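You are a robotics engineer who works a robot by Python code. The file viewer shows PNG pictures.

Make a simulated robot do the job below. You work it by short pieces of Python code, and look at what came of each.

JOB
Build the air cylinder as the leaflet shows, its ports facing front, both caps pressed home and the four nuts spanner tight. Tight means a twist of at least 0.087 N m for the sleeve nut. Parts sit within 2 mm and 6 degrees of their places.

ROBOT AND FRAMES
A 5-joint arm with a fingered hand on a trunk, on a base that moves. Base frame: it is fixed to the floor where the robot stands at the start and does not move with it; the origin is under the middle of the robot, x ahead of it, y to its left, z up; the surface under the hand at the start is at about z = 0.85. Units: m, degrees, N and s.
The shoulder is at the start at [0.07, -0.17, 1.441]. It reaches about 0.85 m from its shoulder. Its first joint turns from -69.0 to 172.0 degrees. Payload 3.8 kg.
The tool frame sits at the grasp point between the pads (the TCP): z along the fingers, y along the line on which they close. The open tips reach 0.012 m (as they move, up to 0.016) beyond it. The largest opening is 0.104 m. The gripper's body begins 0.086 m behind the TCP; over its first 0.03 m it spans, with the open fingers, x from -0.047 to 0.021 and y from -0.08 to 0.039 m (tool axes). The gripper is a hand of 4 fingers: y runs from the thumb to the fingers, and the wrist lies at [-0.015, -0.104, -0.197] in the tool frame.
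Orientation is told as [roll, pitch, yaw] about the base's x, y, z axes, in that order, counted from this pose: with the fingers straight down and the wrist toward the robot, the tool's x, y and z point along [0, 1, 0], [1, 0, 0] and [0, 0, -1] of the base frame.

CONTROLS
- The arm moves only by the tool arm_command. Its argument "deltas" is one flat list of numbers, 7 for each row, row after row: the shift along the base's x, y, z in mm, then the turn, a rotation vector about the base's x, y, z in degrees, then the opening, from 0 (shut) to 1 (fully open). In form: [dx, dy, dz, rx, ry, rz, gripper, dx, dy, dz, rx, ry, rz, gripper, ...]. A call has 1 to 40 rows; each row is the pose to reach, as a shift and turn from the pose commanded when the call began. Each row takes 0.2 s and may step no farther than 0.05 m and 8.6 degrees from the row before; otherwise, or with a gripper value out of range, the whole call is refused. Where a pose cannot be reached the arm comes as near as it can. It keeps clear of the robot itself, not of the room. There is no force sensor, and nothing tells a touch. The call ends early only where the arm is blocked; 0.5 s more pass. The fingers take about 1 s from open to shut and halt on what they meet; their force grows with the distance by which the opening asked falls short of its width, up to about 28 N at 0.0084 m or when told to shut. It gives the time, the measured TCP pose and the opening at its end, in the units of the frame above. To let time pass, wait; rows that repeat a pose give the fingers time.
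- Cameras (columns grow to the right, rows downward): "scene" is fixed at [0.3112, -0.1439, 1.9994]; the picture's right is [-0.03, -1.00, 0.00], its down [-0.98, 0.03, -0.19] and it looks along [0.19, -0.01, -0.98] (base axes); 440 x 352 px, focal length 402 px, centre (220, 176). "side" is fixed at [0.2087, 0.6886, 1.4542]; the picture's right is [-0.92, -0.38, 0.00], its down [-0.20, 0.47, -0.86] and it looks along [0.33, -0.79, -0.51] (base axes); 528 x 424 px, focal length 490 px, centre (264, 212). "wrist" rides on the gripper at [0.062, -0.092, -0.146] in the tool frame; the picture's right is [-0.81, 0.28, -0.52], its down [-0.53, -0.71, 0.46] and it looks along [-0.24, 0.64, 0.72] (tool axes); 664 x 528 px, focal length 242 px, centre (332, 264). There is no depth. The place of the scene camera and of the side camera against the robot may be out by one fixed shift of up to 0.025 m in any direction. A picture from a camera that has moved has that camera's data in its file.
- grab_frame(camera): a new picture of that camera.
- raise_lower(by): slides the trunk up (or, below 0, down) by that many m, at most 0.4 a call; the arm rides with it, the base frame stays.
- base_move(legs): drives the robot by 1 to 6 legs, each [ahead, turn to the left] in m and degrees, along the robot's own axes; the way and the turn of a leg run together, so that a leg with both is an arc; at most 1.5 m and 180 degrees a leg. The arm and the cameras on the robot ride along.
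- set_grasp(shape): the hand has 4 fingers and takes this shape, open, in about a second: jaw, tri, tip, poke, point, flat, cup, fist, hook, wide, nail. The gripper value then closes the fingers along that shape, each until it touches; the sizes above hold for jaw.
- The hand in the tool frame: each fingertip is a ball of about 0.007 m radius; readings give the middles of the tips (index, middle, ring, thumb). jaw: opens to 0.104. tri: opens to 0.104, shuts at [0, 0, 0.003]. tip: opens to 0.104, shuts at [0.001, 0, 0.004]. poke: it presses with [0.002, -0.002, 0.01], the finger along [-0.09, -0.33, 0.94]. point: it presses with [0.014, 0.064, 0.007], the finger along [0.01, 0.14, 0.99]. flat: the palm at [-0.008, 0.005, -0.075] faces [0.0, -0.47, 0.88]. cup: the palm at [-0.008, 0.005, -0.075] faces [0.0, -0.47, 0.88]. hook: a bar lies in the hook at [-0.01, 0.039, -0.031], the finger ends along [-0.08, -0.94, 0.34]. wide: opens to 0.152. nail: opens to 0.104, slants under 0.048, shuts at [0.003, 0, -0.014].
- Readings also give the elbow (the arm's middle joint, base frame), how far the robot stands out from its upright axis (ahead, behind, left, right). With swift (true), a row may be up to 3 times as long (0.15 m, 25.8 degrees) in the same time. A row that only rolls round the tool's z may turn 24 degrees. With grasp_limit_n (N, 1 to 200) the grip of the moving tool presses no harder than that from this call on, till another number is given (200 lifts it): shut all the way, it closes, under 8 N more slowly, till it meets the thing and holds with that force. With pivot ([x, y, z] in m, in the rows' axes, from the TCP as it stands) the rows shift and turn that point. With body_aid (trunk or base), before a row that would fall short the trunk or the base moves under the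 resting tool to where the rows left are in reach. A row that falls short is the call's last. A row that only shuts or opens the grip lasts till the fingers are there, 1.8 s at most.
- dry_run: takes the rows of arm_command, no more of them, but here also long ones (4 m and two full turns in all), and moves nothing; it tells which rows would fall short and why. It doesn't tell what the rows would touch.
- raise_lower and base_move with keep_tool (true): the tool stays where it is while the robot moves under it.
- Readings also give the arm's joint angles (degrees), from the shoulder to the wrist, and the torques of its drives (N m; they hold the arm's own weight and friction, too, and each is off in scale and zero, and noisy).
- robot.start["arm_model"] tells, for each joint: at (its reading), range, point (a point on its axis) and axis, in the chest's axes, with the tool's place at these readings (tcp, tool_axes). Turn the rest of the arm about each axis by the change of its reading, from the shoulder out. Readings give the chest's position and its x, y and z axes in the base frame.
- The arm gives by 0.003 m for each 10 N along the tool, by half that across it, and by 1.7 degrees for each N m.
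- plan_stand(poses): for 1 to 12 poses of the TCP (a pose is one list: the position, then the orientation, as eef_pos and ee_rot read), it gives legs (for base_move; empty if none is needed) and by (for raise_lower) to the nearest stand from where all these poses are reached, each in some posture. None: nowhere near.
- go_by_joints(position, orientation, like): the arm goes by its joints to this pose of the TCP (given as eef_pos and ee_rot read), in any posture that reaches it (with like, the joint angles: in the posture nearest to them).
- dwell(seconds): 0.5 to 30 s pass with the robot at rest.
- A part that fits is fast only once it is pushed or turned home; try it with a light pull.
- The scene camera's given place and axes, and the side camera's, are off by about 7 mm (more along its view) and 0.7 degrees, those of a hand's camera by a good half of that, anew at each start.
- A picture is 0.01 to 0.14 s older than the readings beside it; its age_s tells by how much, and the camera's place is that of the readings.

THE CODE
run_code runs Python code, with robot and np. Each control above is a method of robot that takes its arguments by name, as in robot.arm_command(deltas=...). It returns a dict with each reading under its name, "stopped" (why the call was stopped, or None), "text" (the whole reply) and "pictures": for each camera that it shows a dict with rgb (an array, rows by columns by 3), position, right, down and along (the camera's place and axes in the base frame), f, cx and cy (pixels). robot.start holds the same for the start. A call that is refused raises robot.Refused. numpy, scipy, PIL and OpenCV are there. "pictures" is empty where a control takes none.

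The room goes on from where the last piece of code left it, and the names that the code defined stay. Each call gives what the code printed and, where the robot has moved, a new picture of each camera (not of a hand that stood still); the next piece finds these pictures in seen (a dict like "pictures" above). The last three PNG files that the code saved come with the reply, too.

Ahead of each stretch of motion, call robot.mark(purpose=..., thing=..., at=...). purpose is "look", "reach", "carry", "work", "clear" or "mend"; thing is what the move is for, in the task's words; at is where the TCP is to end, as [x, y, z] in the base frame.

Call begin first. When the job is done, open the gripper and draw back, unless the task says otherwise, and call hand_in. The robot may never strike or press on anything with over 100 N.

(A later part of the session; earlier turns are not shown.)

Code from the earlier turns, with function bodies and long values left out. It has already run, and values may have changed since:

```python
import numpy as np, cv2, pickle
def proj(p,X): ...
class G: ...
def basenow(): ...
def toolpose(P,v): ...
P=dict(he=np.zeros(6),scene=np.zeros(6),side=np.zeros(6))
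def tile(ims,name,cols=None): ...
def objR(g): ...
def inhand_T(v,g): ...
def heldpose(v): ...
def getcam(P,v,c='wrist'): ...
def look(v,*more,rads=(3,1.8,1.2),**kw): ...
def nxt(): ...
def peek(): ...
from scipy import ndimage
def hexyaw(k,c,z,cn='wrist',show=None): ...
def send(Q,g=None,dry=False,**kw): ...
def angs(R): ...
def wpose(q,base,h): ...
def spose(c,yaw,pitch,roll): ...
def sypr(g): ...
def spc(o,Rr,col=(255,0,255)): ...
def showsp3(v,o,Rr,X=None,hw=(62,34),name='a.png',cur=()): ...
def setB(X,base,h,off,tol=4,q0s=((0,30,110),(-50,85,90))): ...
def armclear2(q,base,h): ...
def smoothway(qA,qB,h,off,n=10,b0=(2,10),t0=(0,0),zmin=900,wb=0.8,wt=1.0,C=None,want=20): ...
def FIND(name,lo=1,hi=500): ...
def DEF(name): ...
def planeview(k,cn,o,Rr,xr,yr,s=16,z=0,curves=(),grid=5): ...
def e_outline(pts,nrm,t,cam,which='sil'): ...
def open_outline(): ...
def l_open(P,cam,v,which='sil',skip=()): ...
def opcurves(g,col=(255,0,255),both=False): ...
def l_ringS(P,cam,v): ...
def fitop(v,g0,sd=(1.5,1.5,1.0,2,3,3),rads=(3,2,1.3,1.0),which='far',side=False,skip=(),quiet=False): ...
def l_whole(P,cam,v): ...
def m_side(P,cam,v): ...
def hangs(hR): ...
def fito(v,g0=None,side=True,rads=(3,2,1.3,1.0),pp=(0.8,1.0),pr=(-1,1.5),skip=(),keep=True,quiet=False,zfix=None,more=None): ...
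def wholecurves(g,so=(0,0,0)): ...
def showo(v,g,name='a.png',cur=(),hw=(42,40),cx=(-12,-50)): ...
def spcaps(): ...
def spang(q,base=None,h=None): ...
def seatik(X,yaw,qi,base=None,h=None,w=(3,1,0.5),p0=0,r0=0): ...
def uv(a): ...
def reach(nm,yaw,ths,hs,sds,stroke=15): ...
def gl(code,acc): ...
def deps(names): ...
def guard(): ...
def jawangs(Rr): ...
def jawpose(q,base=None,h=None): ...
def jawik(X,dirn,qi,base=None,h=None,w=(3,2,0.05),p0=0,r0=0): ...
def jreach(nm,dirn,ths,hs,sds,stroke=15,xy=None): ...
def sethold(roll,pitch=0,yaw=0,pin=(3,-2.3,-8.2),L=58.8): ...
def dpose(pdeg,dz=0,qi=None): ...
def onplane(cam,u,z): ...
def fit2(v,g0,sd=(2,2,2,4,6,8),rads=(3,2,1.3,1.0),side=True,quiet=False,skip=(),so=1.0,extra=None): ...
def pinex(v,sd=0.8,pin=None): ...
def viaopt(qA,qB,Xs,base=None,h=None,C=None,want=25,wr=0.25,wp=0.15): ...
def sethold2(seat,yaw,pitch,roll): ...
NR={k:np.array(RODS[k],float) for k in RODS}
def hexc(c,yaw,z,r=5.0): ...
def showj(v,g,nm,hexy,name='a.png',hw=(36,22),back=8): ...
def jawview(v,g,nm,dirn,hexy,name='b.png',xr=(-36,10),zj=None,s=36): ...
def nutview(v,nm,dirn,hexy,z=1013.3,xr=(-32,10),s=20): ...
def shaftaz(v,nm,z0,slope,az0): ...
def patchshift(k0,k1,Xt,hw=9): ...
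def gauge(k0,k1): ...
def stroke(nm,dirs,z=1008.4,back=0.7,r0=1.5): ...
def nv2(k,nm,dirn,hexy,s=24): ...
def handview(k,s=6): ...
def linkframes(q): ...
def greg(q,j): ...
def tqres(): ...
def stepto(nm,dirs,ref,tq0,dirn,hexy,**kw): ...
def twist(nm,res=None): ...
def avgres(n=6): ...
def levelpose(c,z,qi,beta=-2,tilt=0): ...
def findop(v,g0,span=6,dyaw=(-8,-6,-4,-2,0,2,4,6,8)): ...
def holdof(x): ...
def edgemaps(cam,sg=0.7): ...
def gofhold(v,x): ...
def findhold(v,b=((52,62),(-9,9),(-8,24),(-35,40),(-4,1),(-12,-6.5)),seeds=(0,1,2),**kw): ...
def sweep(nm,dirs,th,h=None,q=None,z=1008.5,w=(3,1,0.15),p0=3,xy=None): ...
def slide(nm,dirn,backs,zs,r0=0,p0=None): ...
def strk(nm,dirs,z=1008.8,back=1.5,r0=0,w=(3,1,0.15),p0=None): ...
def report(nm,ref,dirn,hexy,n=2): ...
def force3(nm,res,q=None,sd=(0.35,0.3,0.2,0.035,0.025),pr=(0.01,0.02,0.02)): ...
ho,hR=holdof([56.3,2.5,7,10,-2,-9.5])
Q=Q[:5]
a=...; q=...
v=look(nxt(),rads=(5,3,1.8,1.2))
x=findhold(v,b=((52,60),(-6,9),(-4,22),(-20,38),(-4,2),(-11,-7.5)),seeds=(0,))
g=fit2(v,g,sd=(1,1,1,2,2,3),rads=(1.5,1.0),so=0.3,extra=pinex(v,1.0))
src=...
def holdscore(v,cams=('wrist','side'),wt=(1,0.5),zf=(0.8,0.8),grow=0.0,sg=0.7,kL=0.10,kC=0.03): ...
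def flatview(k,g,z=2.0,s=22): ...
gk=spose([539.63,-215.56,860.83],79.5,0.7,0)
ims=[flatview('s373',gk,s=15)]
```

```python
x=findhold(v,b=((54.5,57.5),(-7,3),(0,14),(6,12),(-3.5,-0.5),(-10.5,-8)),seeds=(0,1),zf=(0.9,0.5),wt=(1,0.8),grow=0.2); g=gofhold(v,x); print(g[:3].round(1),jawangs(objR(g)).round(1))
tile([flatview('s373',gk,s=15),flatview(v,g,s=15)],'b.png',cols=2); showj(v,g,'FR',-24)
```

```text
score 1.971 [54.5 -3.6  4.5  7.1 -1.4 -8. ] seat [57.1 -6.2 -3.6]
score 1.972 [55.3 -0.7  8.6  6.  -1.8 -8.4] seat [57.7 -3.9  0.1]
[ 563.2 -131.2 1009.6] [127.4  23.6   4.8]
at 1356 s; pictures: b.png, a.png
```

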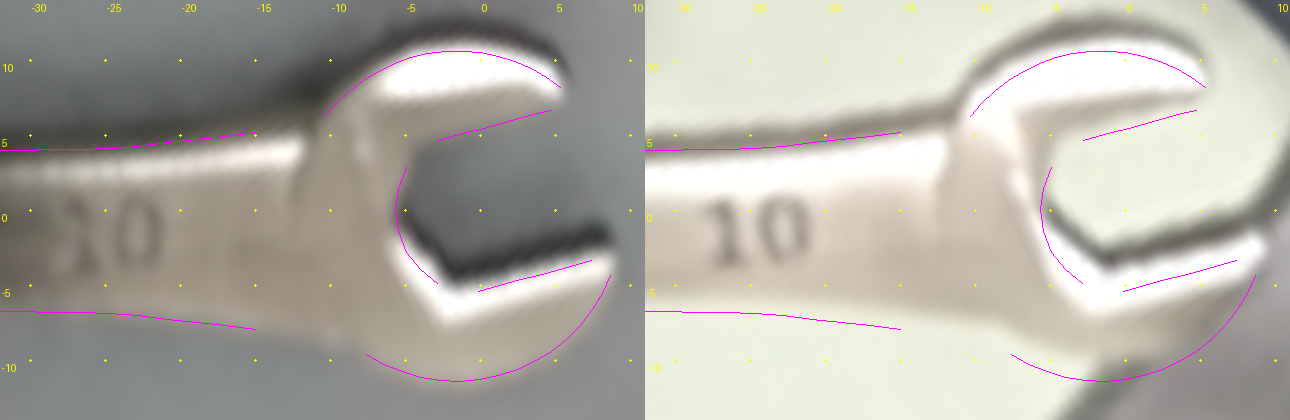

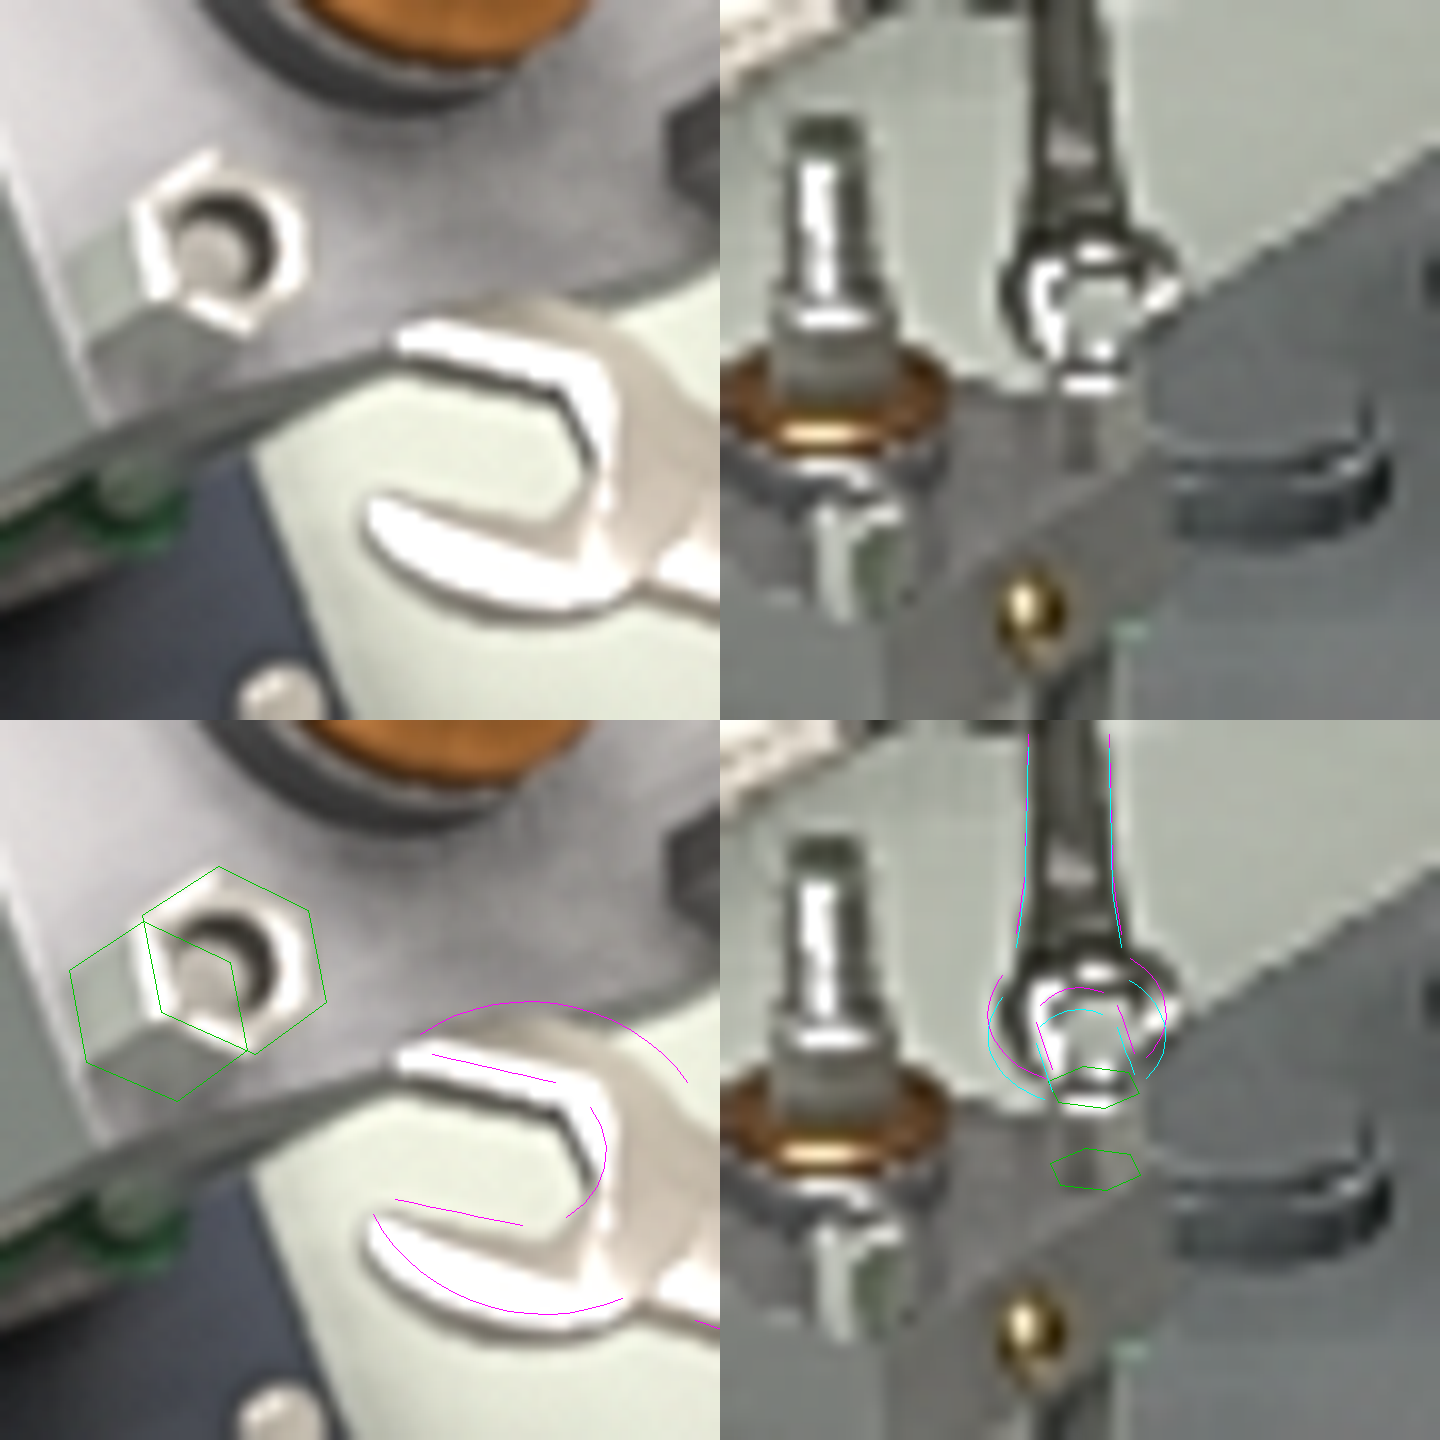

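```python
y_,p_,r_=sypr(g); g3=spose(g[:3]+objR(g)@[0.3,0.9,0.2],y_+0.7,p_-0.3,r_); G.ho,G.hR=inhand_T(v,g3); print(jawpose(G.q),hangs(G.hR),G.ho*1e3)
Q=[];q=G.q
for b_,z,ln,d in ((20.5,1010.3,3.5,127.3),(18,1010.1,2,126.6),(15.5,1009.8,1,126),(13,1009.5,1,126),(10.5,1009.3,1,126),(8.5,1009.2,1,126),(7.6,1009.2,1,126)):
    q,a,e=jawik(np.r_[NR['FR']-b_*uv(126)+(1.0*uv(216) if b_>20 else 0),z],d,q,r0=ln,p0=20); Q.append(q)
print(a,q.round(1))
send(np.array(Q),0); v=look(nxt()); print(np.array(G.r['fingertips'])[[0,3]]*1e3,G.w,tqres().round(2))
g=heldpose(v); print(g[:3].round(1),jawangs(objR(g)).round(1)); showj(v,g,'FR',-24,hw=(28,18))
```

```text
(array([ 562.2601, -131.2715, 1009.6569]), array([128.1389,  23.324 ,   4.6918])) [-1.4086  8.3831  6.2001] [57.9739 -4.816   0.0081]
[125.9995  22.2376   1.0008] [  8.8   2.9 100.6 -71.5 -17. ]
n 198 med|r| 0.11
s386 [ 0.23 -0.09  0.68 -0.13 -0.06 -0.03] +- [0.2  0.1  0.15 0.03 0.06 0.03]
corr mm [ 0.98 -2.96  2.47] deg [-0.43 -0.19  0.4 ]
[[  3.7   8.  -13.1]
 [  2.9 -11.3 -16.3]] 0.004 [-2.42 -2.93 -0.52 -0.37  0.17]
[ 558.9 -120.8 1009.9] [126.3  22.5   1.2]
at 1358 s; pictures: scene, wrist, side, a.png
```

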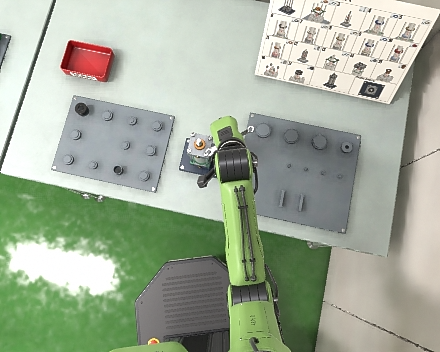

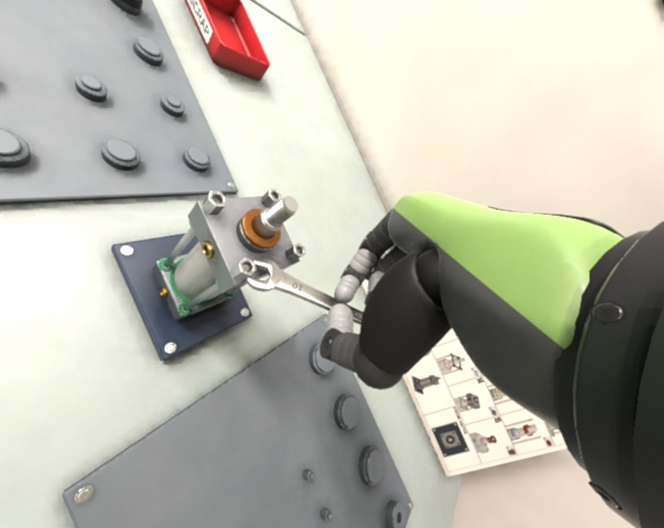

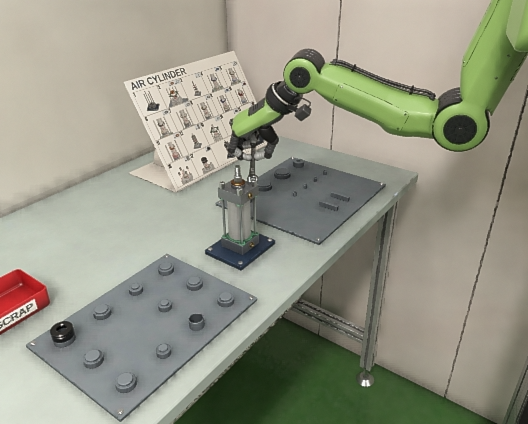

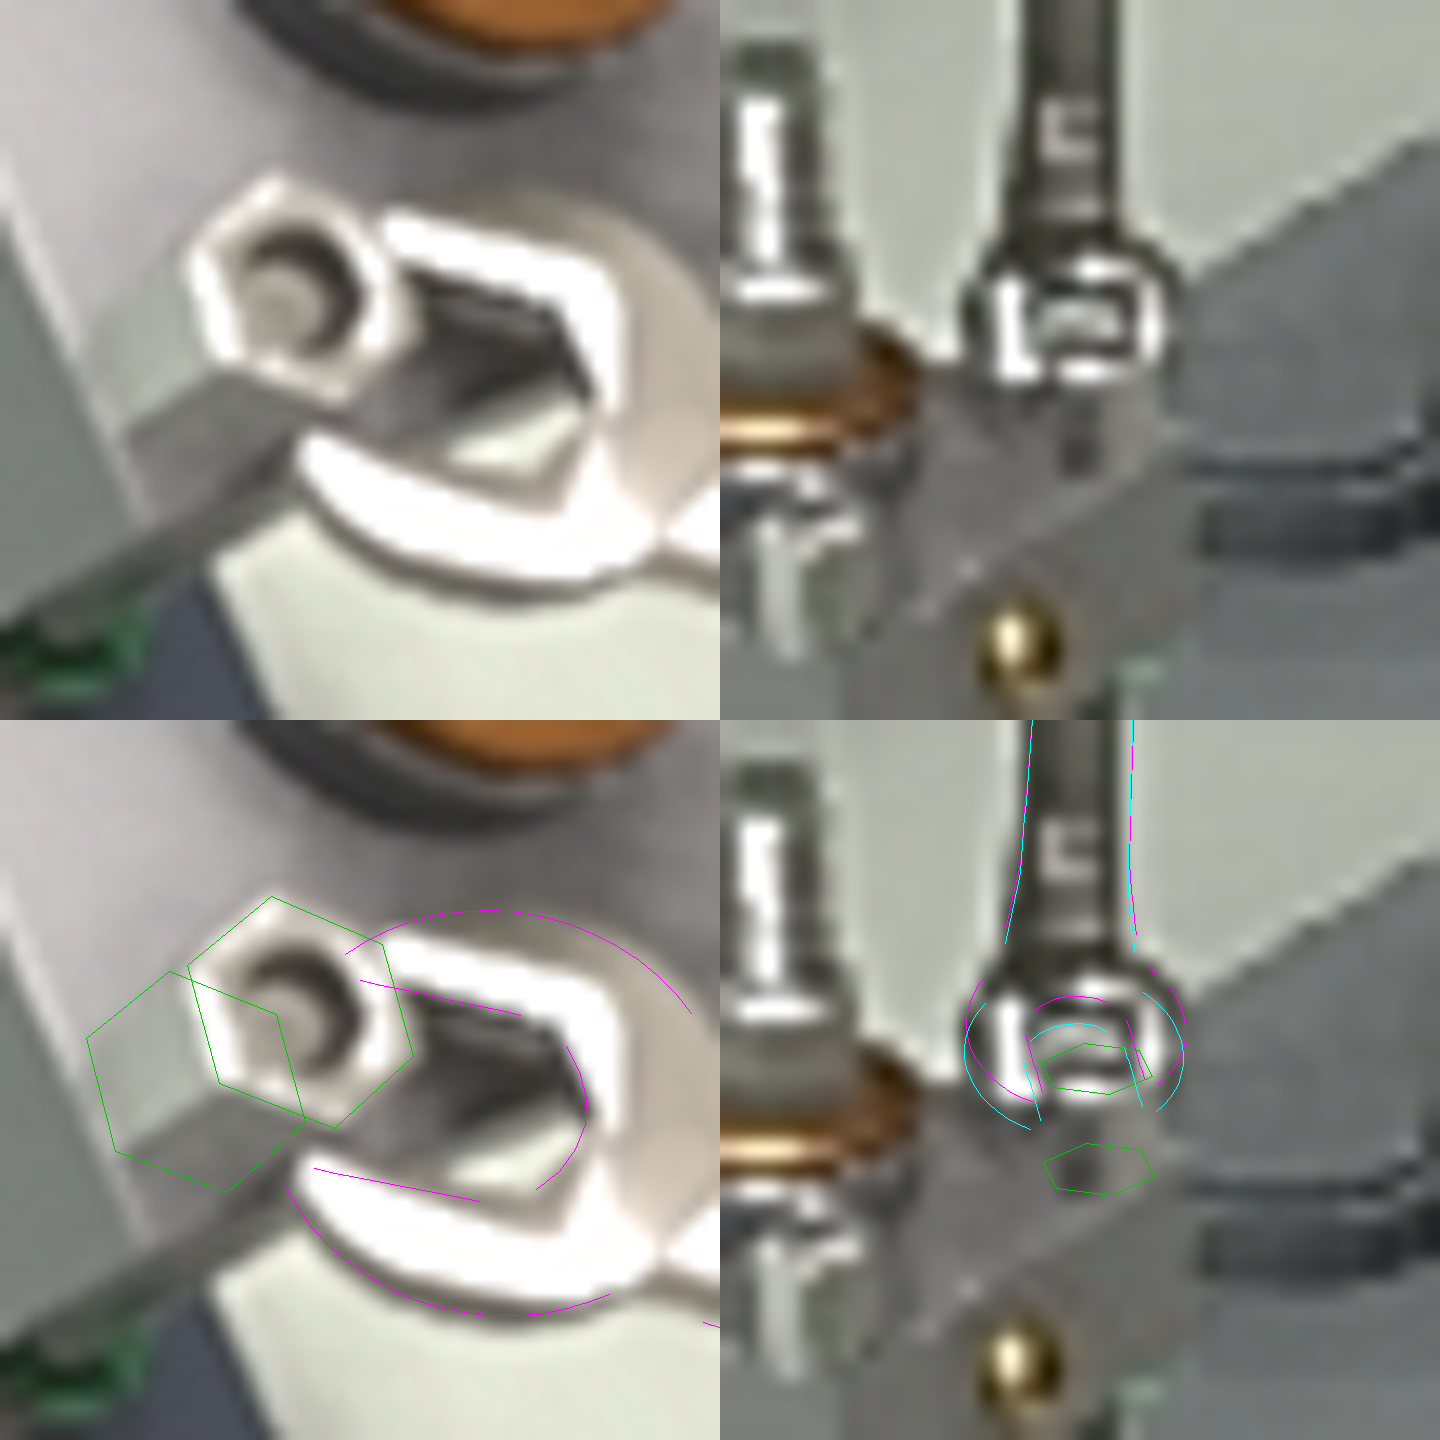

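```python
y_,p_,r_=sypr(g); g3=spose(g[:3]+objR(g)@[-0.8,-0.3,0.5],y_,p_-0.5,r_); G.ho,G.hR=inhand_T(v,g3); print(G.dp*1e3); G.dp=np.array([-0.2,-0.9,1.8])*1e-3; print(jawpose(G.q))
def approach(nm,dirn,rows,p0=None,r0=1):
    Q=[];q=G.q; p0=jawpose(G.q)[1][1] if p0 is None else p0
    for b_,lat,z in rows:
        q,a,e=jawik(np.r_[NR[nm]-b_*uv(dirn)+lat*uv(dirn+90),z],dirn,q,r0=r0,p0=p0); Q.append(q); assert e<0.3
    print('end',a.round(1),q.round(1)); return np.array(Q)
robot.mark(purpose='mend',thing='front right nut',at=list(wpose(G.q,basenow(),G.h)[0]*1e-3))
send(approach('FR',126,[(11,0.2,1009.8),(12.5,0.7,1009.6),(12,0.9,1009.4),(10.5,0.8,1009.3),(9,0.7,1009.2),(7.8,0.6,1009.2)]),0); v=look(nxt()); print(np.array(G.r['fingertips'])[[0,3]]*1e3,G.w,tqres().round(2))
g=heldpose(v); print(g[:3].round(1),jawangs(objR(g)).round(1)); showj(v,g,'FR',-24,hw=(28,18))
```

```text
[ 0.9792 -2.962   2.4722]
(array([ 558.1404, -119.1742, 1009.9705]), array([126.264 ,  21.9879,   1.046 ]))
end [126.   21.8   1. ] [  8.7   2.9 100.6 -71.5 -16.7]
n 199 med|r| 0.10
s387 [-0.44 -0.7   0.07 -0.09  0.03 -0.05] +- [0.19 0.1  0.15 0.03 0.06 0.03]
corr mm [-0.36 -0.85  1.5 ] deg [-0.25 -0.31  0.36]
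[[  3.7   8.  -13.1]
 [  3.4 -11.2 -15.2]] 0.0036 [-0.56 -0.85  0.35  0.07 -0.04]
[ 557.1 -118.7 1009. ] [126.   21.7   0.8]
at 1359 s; pictures: scene, wrist, side, a.png
```

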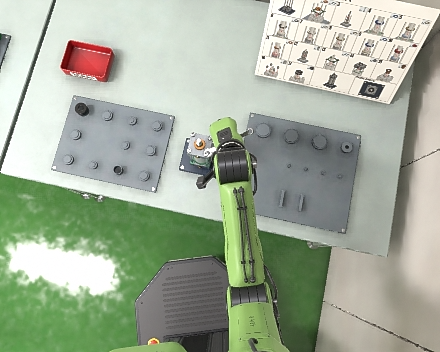

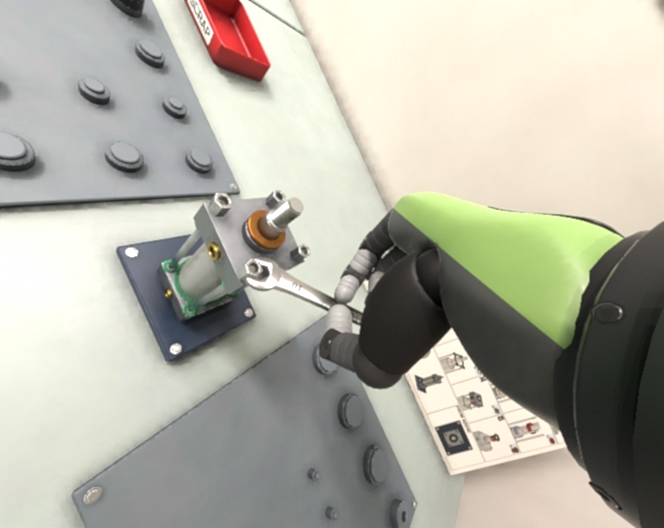

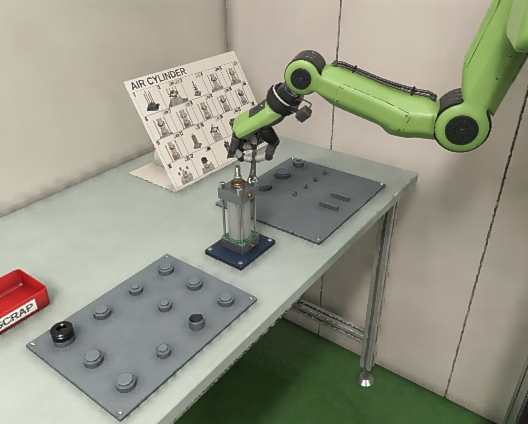

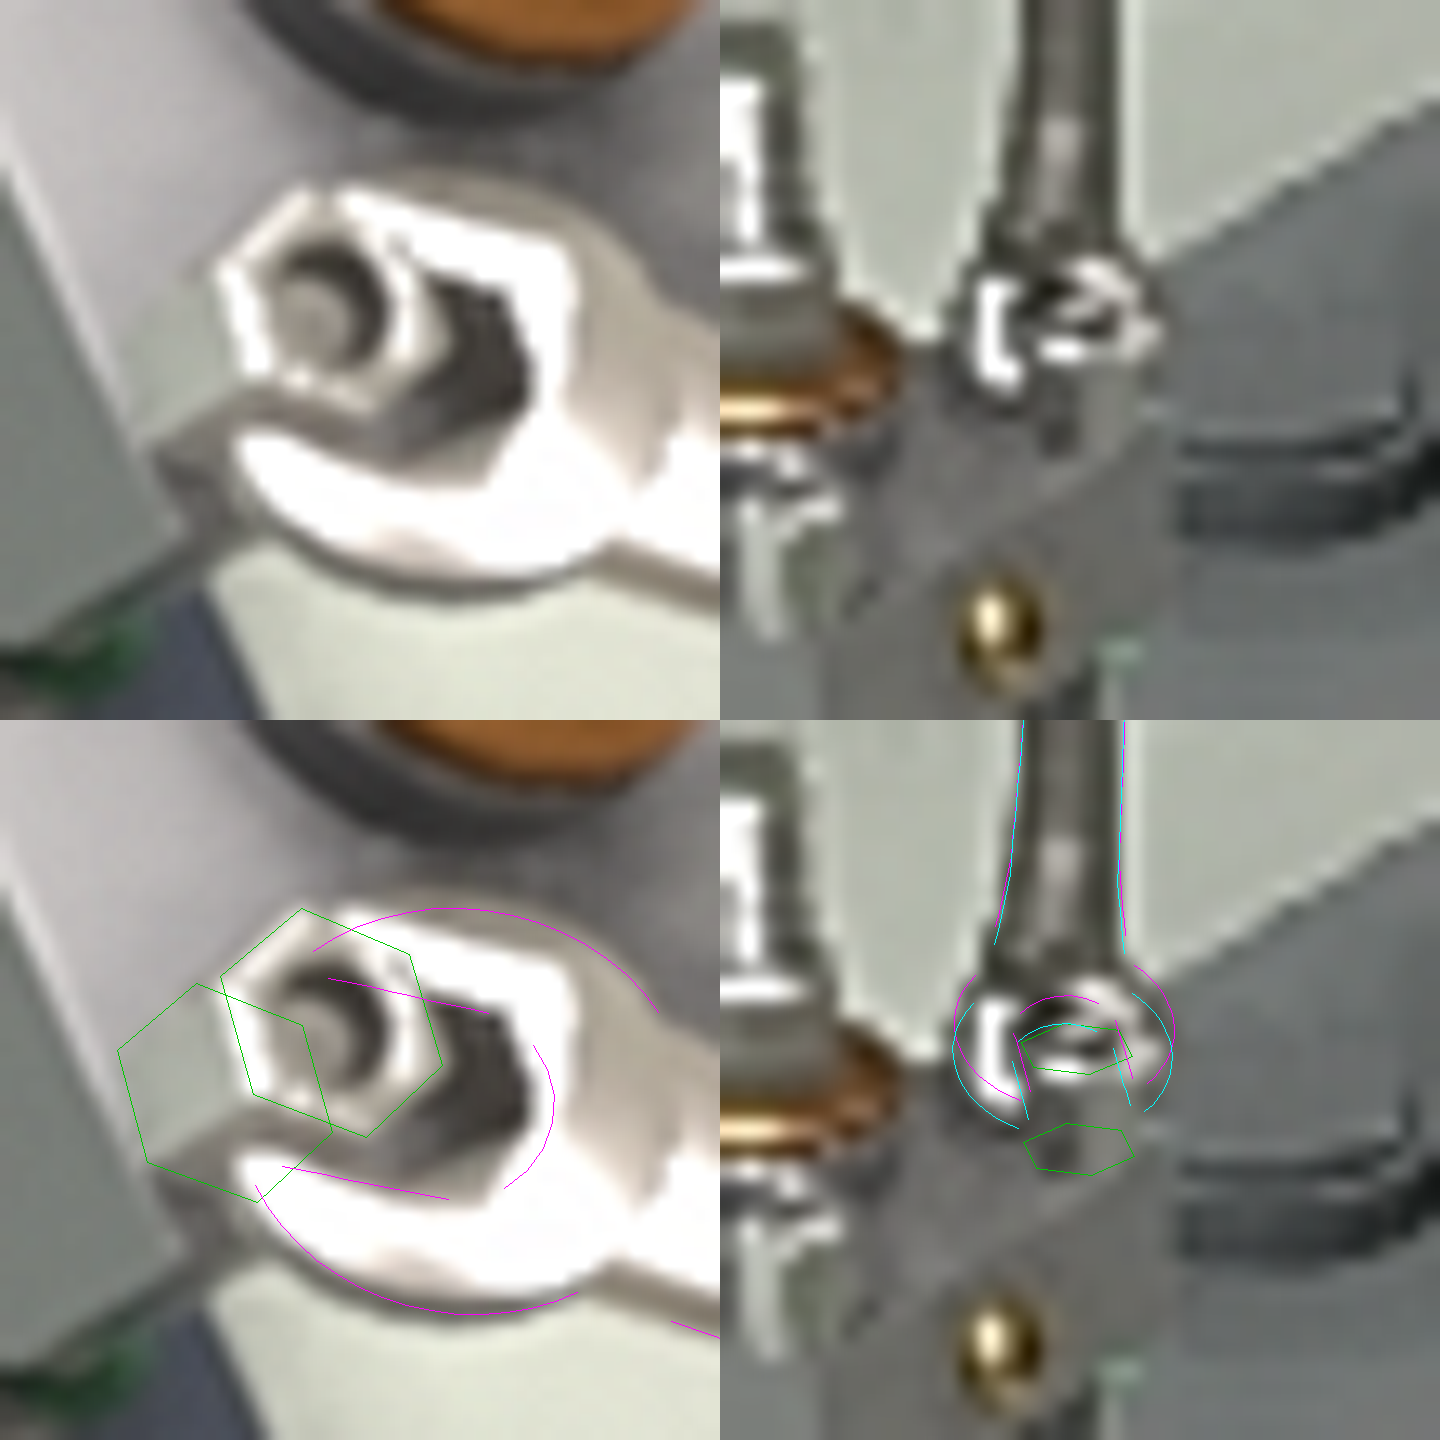

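```python
y_,p_,r_=sypr(g); g3=spose(g[:3]+objR(g)@[1.3,-0.2,0.9],y_,p_-0.8,r_-3.5); G.ho,G.hR=inhand_T(v,g3); print(jawpose(G.q),hangs(G.hR))
robot.mark(purpose='work',thing='front right nut',at=list(wpose(G.q,basenow(),G.h)[0]*1e-3))
send(approach('FR',126,[(5.2,0.3,1009.4),(3.6,0.2,1009.1),(2.6,0.1,1009),(2.2,0,1009)],r0=-1),0); va=v=look(nxt()); print(tqres().round(2),G.w); LOG=[]
for dirs in ((124.5,122,119.5,117),(115.5,114),(112.5,111)):
    send(strk('FR',dirs,z=1008.9,back=2.0,r0=0),0); r=tqres(); LOG.append((dirs[-1],G.q.copy(),r)); print(dirs[-1],r.round(2),G.w,force3('FR',r,sd=(0.7,0.5,0.3,0.05,0.05),pr=(0.02,0.3,0.6)))
    if abs(r[3])>1.0: break
v,L=report('FR',va,126,-24,n=2)
```

```text
(array([ 556.6395, -117.2025, 1009.3888]), array([127.2092,  21.845 ,  -2.5732])) [-1.4377  7.0835  9.6882]
end [126.   19.7  -1. ] [  9.8   2.6  99.7 -74.2 -15.4]
n 207 med|r| 0.13
s388 [ 0.09  0.82 -0.44 -0.08 -0.06 -0.03] +- [0.19 0.1  0.14 0.03 0.06 0.03]
corr mm [-0.2  -0.87  1.98] deg [-0.35 -0.4   0.56]
[ 0.88 -0.45 -0.28  0.1  -0.06] 0.0033
end [117.   13.9  -0.1] [ 10.4   3.6  98.7 -77.9  -5. ] hand [ 9. -6. -7.]
117 [-3.07  1.4  -0.5  -0.73 -0.1 ] 0.0037 twist 0.214 +- 0.025 | F tang 3.8 in -1.7 up -0.4 (+-[0.4 0.8 0.8]) left over [-1.26  0.24  0.15  0.01  0.02]
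end [114.   12.3  -0. ] [ 10.2   3.9  98.8 -78.6  -1.5] hand [ 6. -6. -5.]
114 [-2.68  1.31 -1.53 -0.78 -0.14] 0.004 twist 0.179 +- 0.025 | F tang 3.1 in -2.1 up -2.4 (+-[0.4 0.8 0.8]) left over [-0.23  0.08 -0.22  0.01  0.  ]
end [111.   10.8  -0. ] [  9.9   4.1  98.9 -79.1   1.9] hand [ 3. -7. -4.]
111 [-2.87  1.62 -1.73 -0.82 -0.19] 0.004 twist 0.179 +- 0.025 | F tang 3.1 in -3.1 up -2.8 (+-[0.4 0.8 0.8]) left over [-0.22 -0.03 -0.26  0.01 -0.02]
n 211 med|r| 0.09
s389 [-0.18 -0.04 -0.66 -0.02 -0.09 -0.02] +- [0.17 0.08 0.13 0.02 0.05 0.03]
corr mm [1.74 0.1  3.  ] deg [-0.22 -0.23  0.4 ]
[[-3.51  1.31 -1.25 -0.79 -0.2 ]
 [-3.28  1.3  -1.5  -0.88 -0.19]] twist 0.246 +- 0.025 push -2.2 w 0.004 [  4.1   8.7 -13.    2.4 -11.1 -15. ] index dy -0.54 thumb dy 0.48 mm
held [ 555.9 -113.  1010.1] [110.8  10.6   0.1]
at 1364 s; pictures: scene, wrist, side, b.png
```

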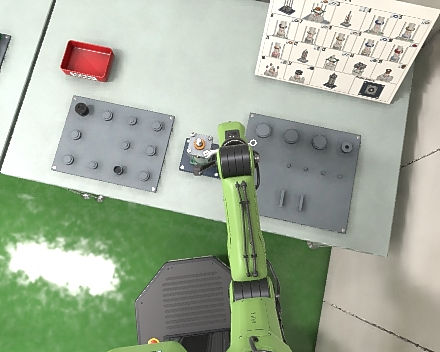

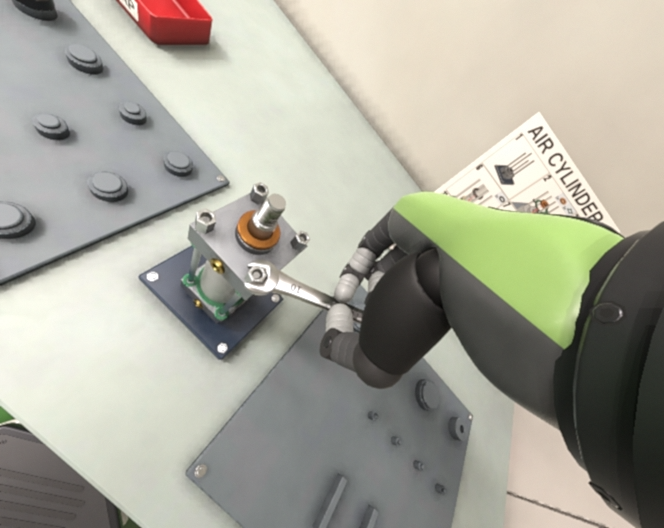

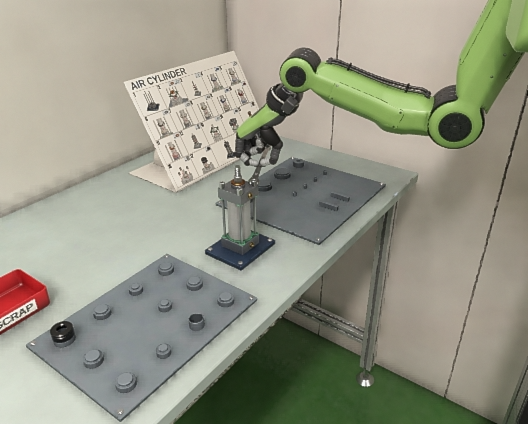

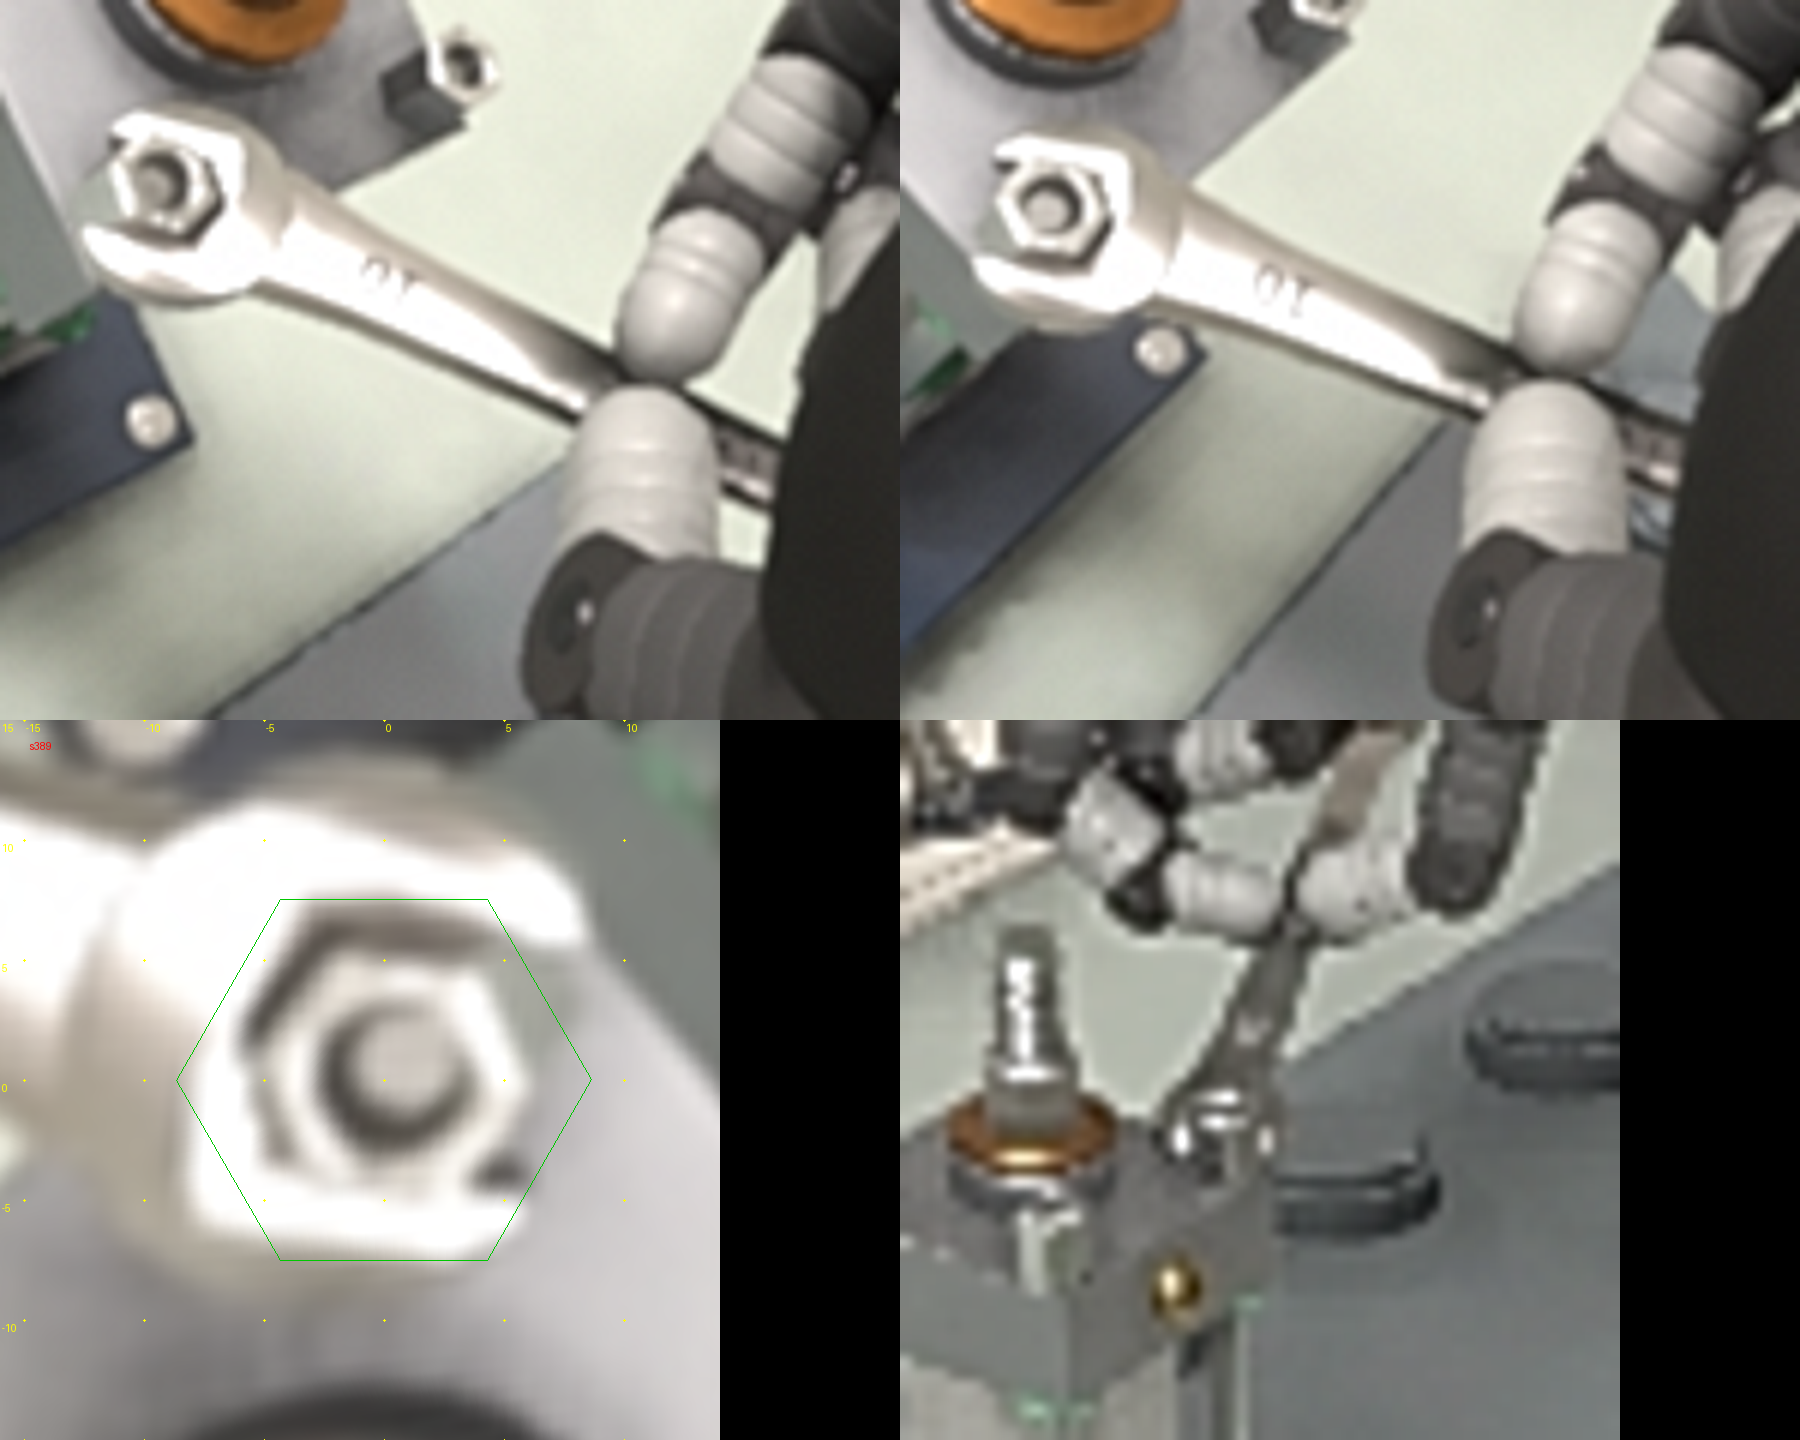

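```python
print(hexyaw(v,NR['FR'],1013.3)); G.dp=np.array([-0.2,-0.87,1.9])*1e-3; print(jawpose(G.q))
Q=list(strk('FR',(113.5,117,119.5,120.5),z=1009,back=2.2,r0=0)); q=Q[-1]
for b_,z in ((4,1009.2),(7,1009.5),(11,1010),(15,1010.8),(17,1011.2)):
    q,a,e=jawik(np.r_[NR['FR']-b_*uv(121),z],120.5,q,r0=0,p0=15); Q.append(q)
robot.mark(purpose='clear',thing='front right nut',at=list(wpose(q,basenow(),G.h)[0]*1e-3))
send(np.array(Q),0); v=look(nxt()); print(np.array(G.r['fingertips'])[[0,3]]*1e3,G.w,tqres().round(2)); print(hexyaw(v,NR['FR'],1013.3),hexyaw(v,NR['RR'],1013.6))
x=findhold(v,b=((53,58),(-8,3),(-2,16),(3,25),(-3.5,-0.5),(-10.5,-8)),seeds=(0,1),zf=(0.9,0.5),wt=(1,0.8),grow=0.2); g=gofhold(v,x); print(g[:3].round(1),jawangs(objR(g)).round(1))
tile([flatview('s373',gk,s=15),flatview(v,g,s=15)],'b.png',cols=2); showj(v,g,'FR',-28); print(G.r['text'])
```

```text
(np.float64(28.0), np.float64(-0.3), np.float64(0.3), 433)
(array([ 553.9475, -113.9264, 1008.9684]), array([110.8434,  10.5736,   0.1027]))
end [120.5  15.7   0.1] [ 10.5   3.2  98.7 -77.   -9.1] hand [12. -5. -8.]
n 187 med|r| 0.10
s390 [-0.12  0.27 -0.22 -0.01 -0.01  0.  ] +- [0.19 0.1  0.13 0.03 0.06 0.03]
corr mm [-0.8   0.15  1.7 ] deg [ 0.02 -0.13  0.15]
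[[  3.9   8.  -12.9]
 [  2.4 -11.1 -15. ]] 0.0036 [ 1.    0.1  -0.17 -0.02  0.05]
(np.float64(-28.0), np.float64(-0.3), np.float64(0.3), 348) (np.float64(20.0), np.float64(-0.3), np.float64(-0.0), 287)
score 2.049 [56.1 -4.5  8.9 25.  -1.6 -8. ] seat [58.  -7.2  1.3]
score 2.036 [56.4 -2.1 12.2 24.8 -2.7 -9.5] seat [57.9 -6.   3.1]
[ 558.8 -127.2 1009. ] [128.7  23.1 -13.1]
time: 1366.5
eef_pos: [0.5786, -0.1816, 1.0192]
ee_rot: [-9.6, 4.7, 11.6]
width: 0.0036
shape: nail
fingertips: [[0.0039, 0.008, -0.0129], [-0.0083, -0.003, -0.0559], [-0.025, -0.0045, -0.064], [0.0024, -0.0111, -0.015]]
joint angles: [10.9, 4.5, 0.0, 98.0, 0.0, -75.8, -9.6]
joint torques: [15.1, 1.23, 1.4, 8.09, 0.08, 0.46, 0.07]
elbow: [0.2138, -0.2078, 1.1599]
joints allow a turn about the tool's z of: [0.0, 0.0]
trunk travel left (down, up): [-0.939, 0.001]
robot x, y, heading: [0.0349, -0.0256, 5.2]
stands out: [0.584, 0.272, 0.309, 0.309]
chest position: [0.0316, -0.0271, 1.4871]
chest axes: [[0.9958, 0.0914, -0.0001], [-0.0914, 0.9958, 0.0001], [0.0001, -0.0001, 1.0]]
at 1367 s; pictures: scene, wrist, side, b.png, a.png
```

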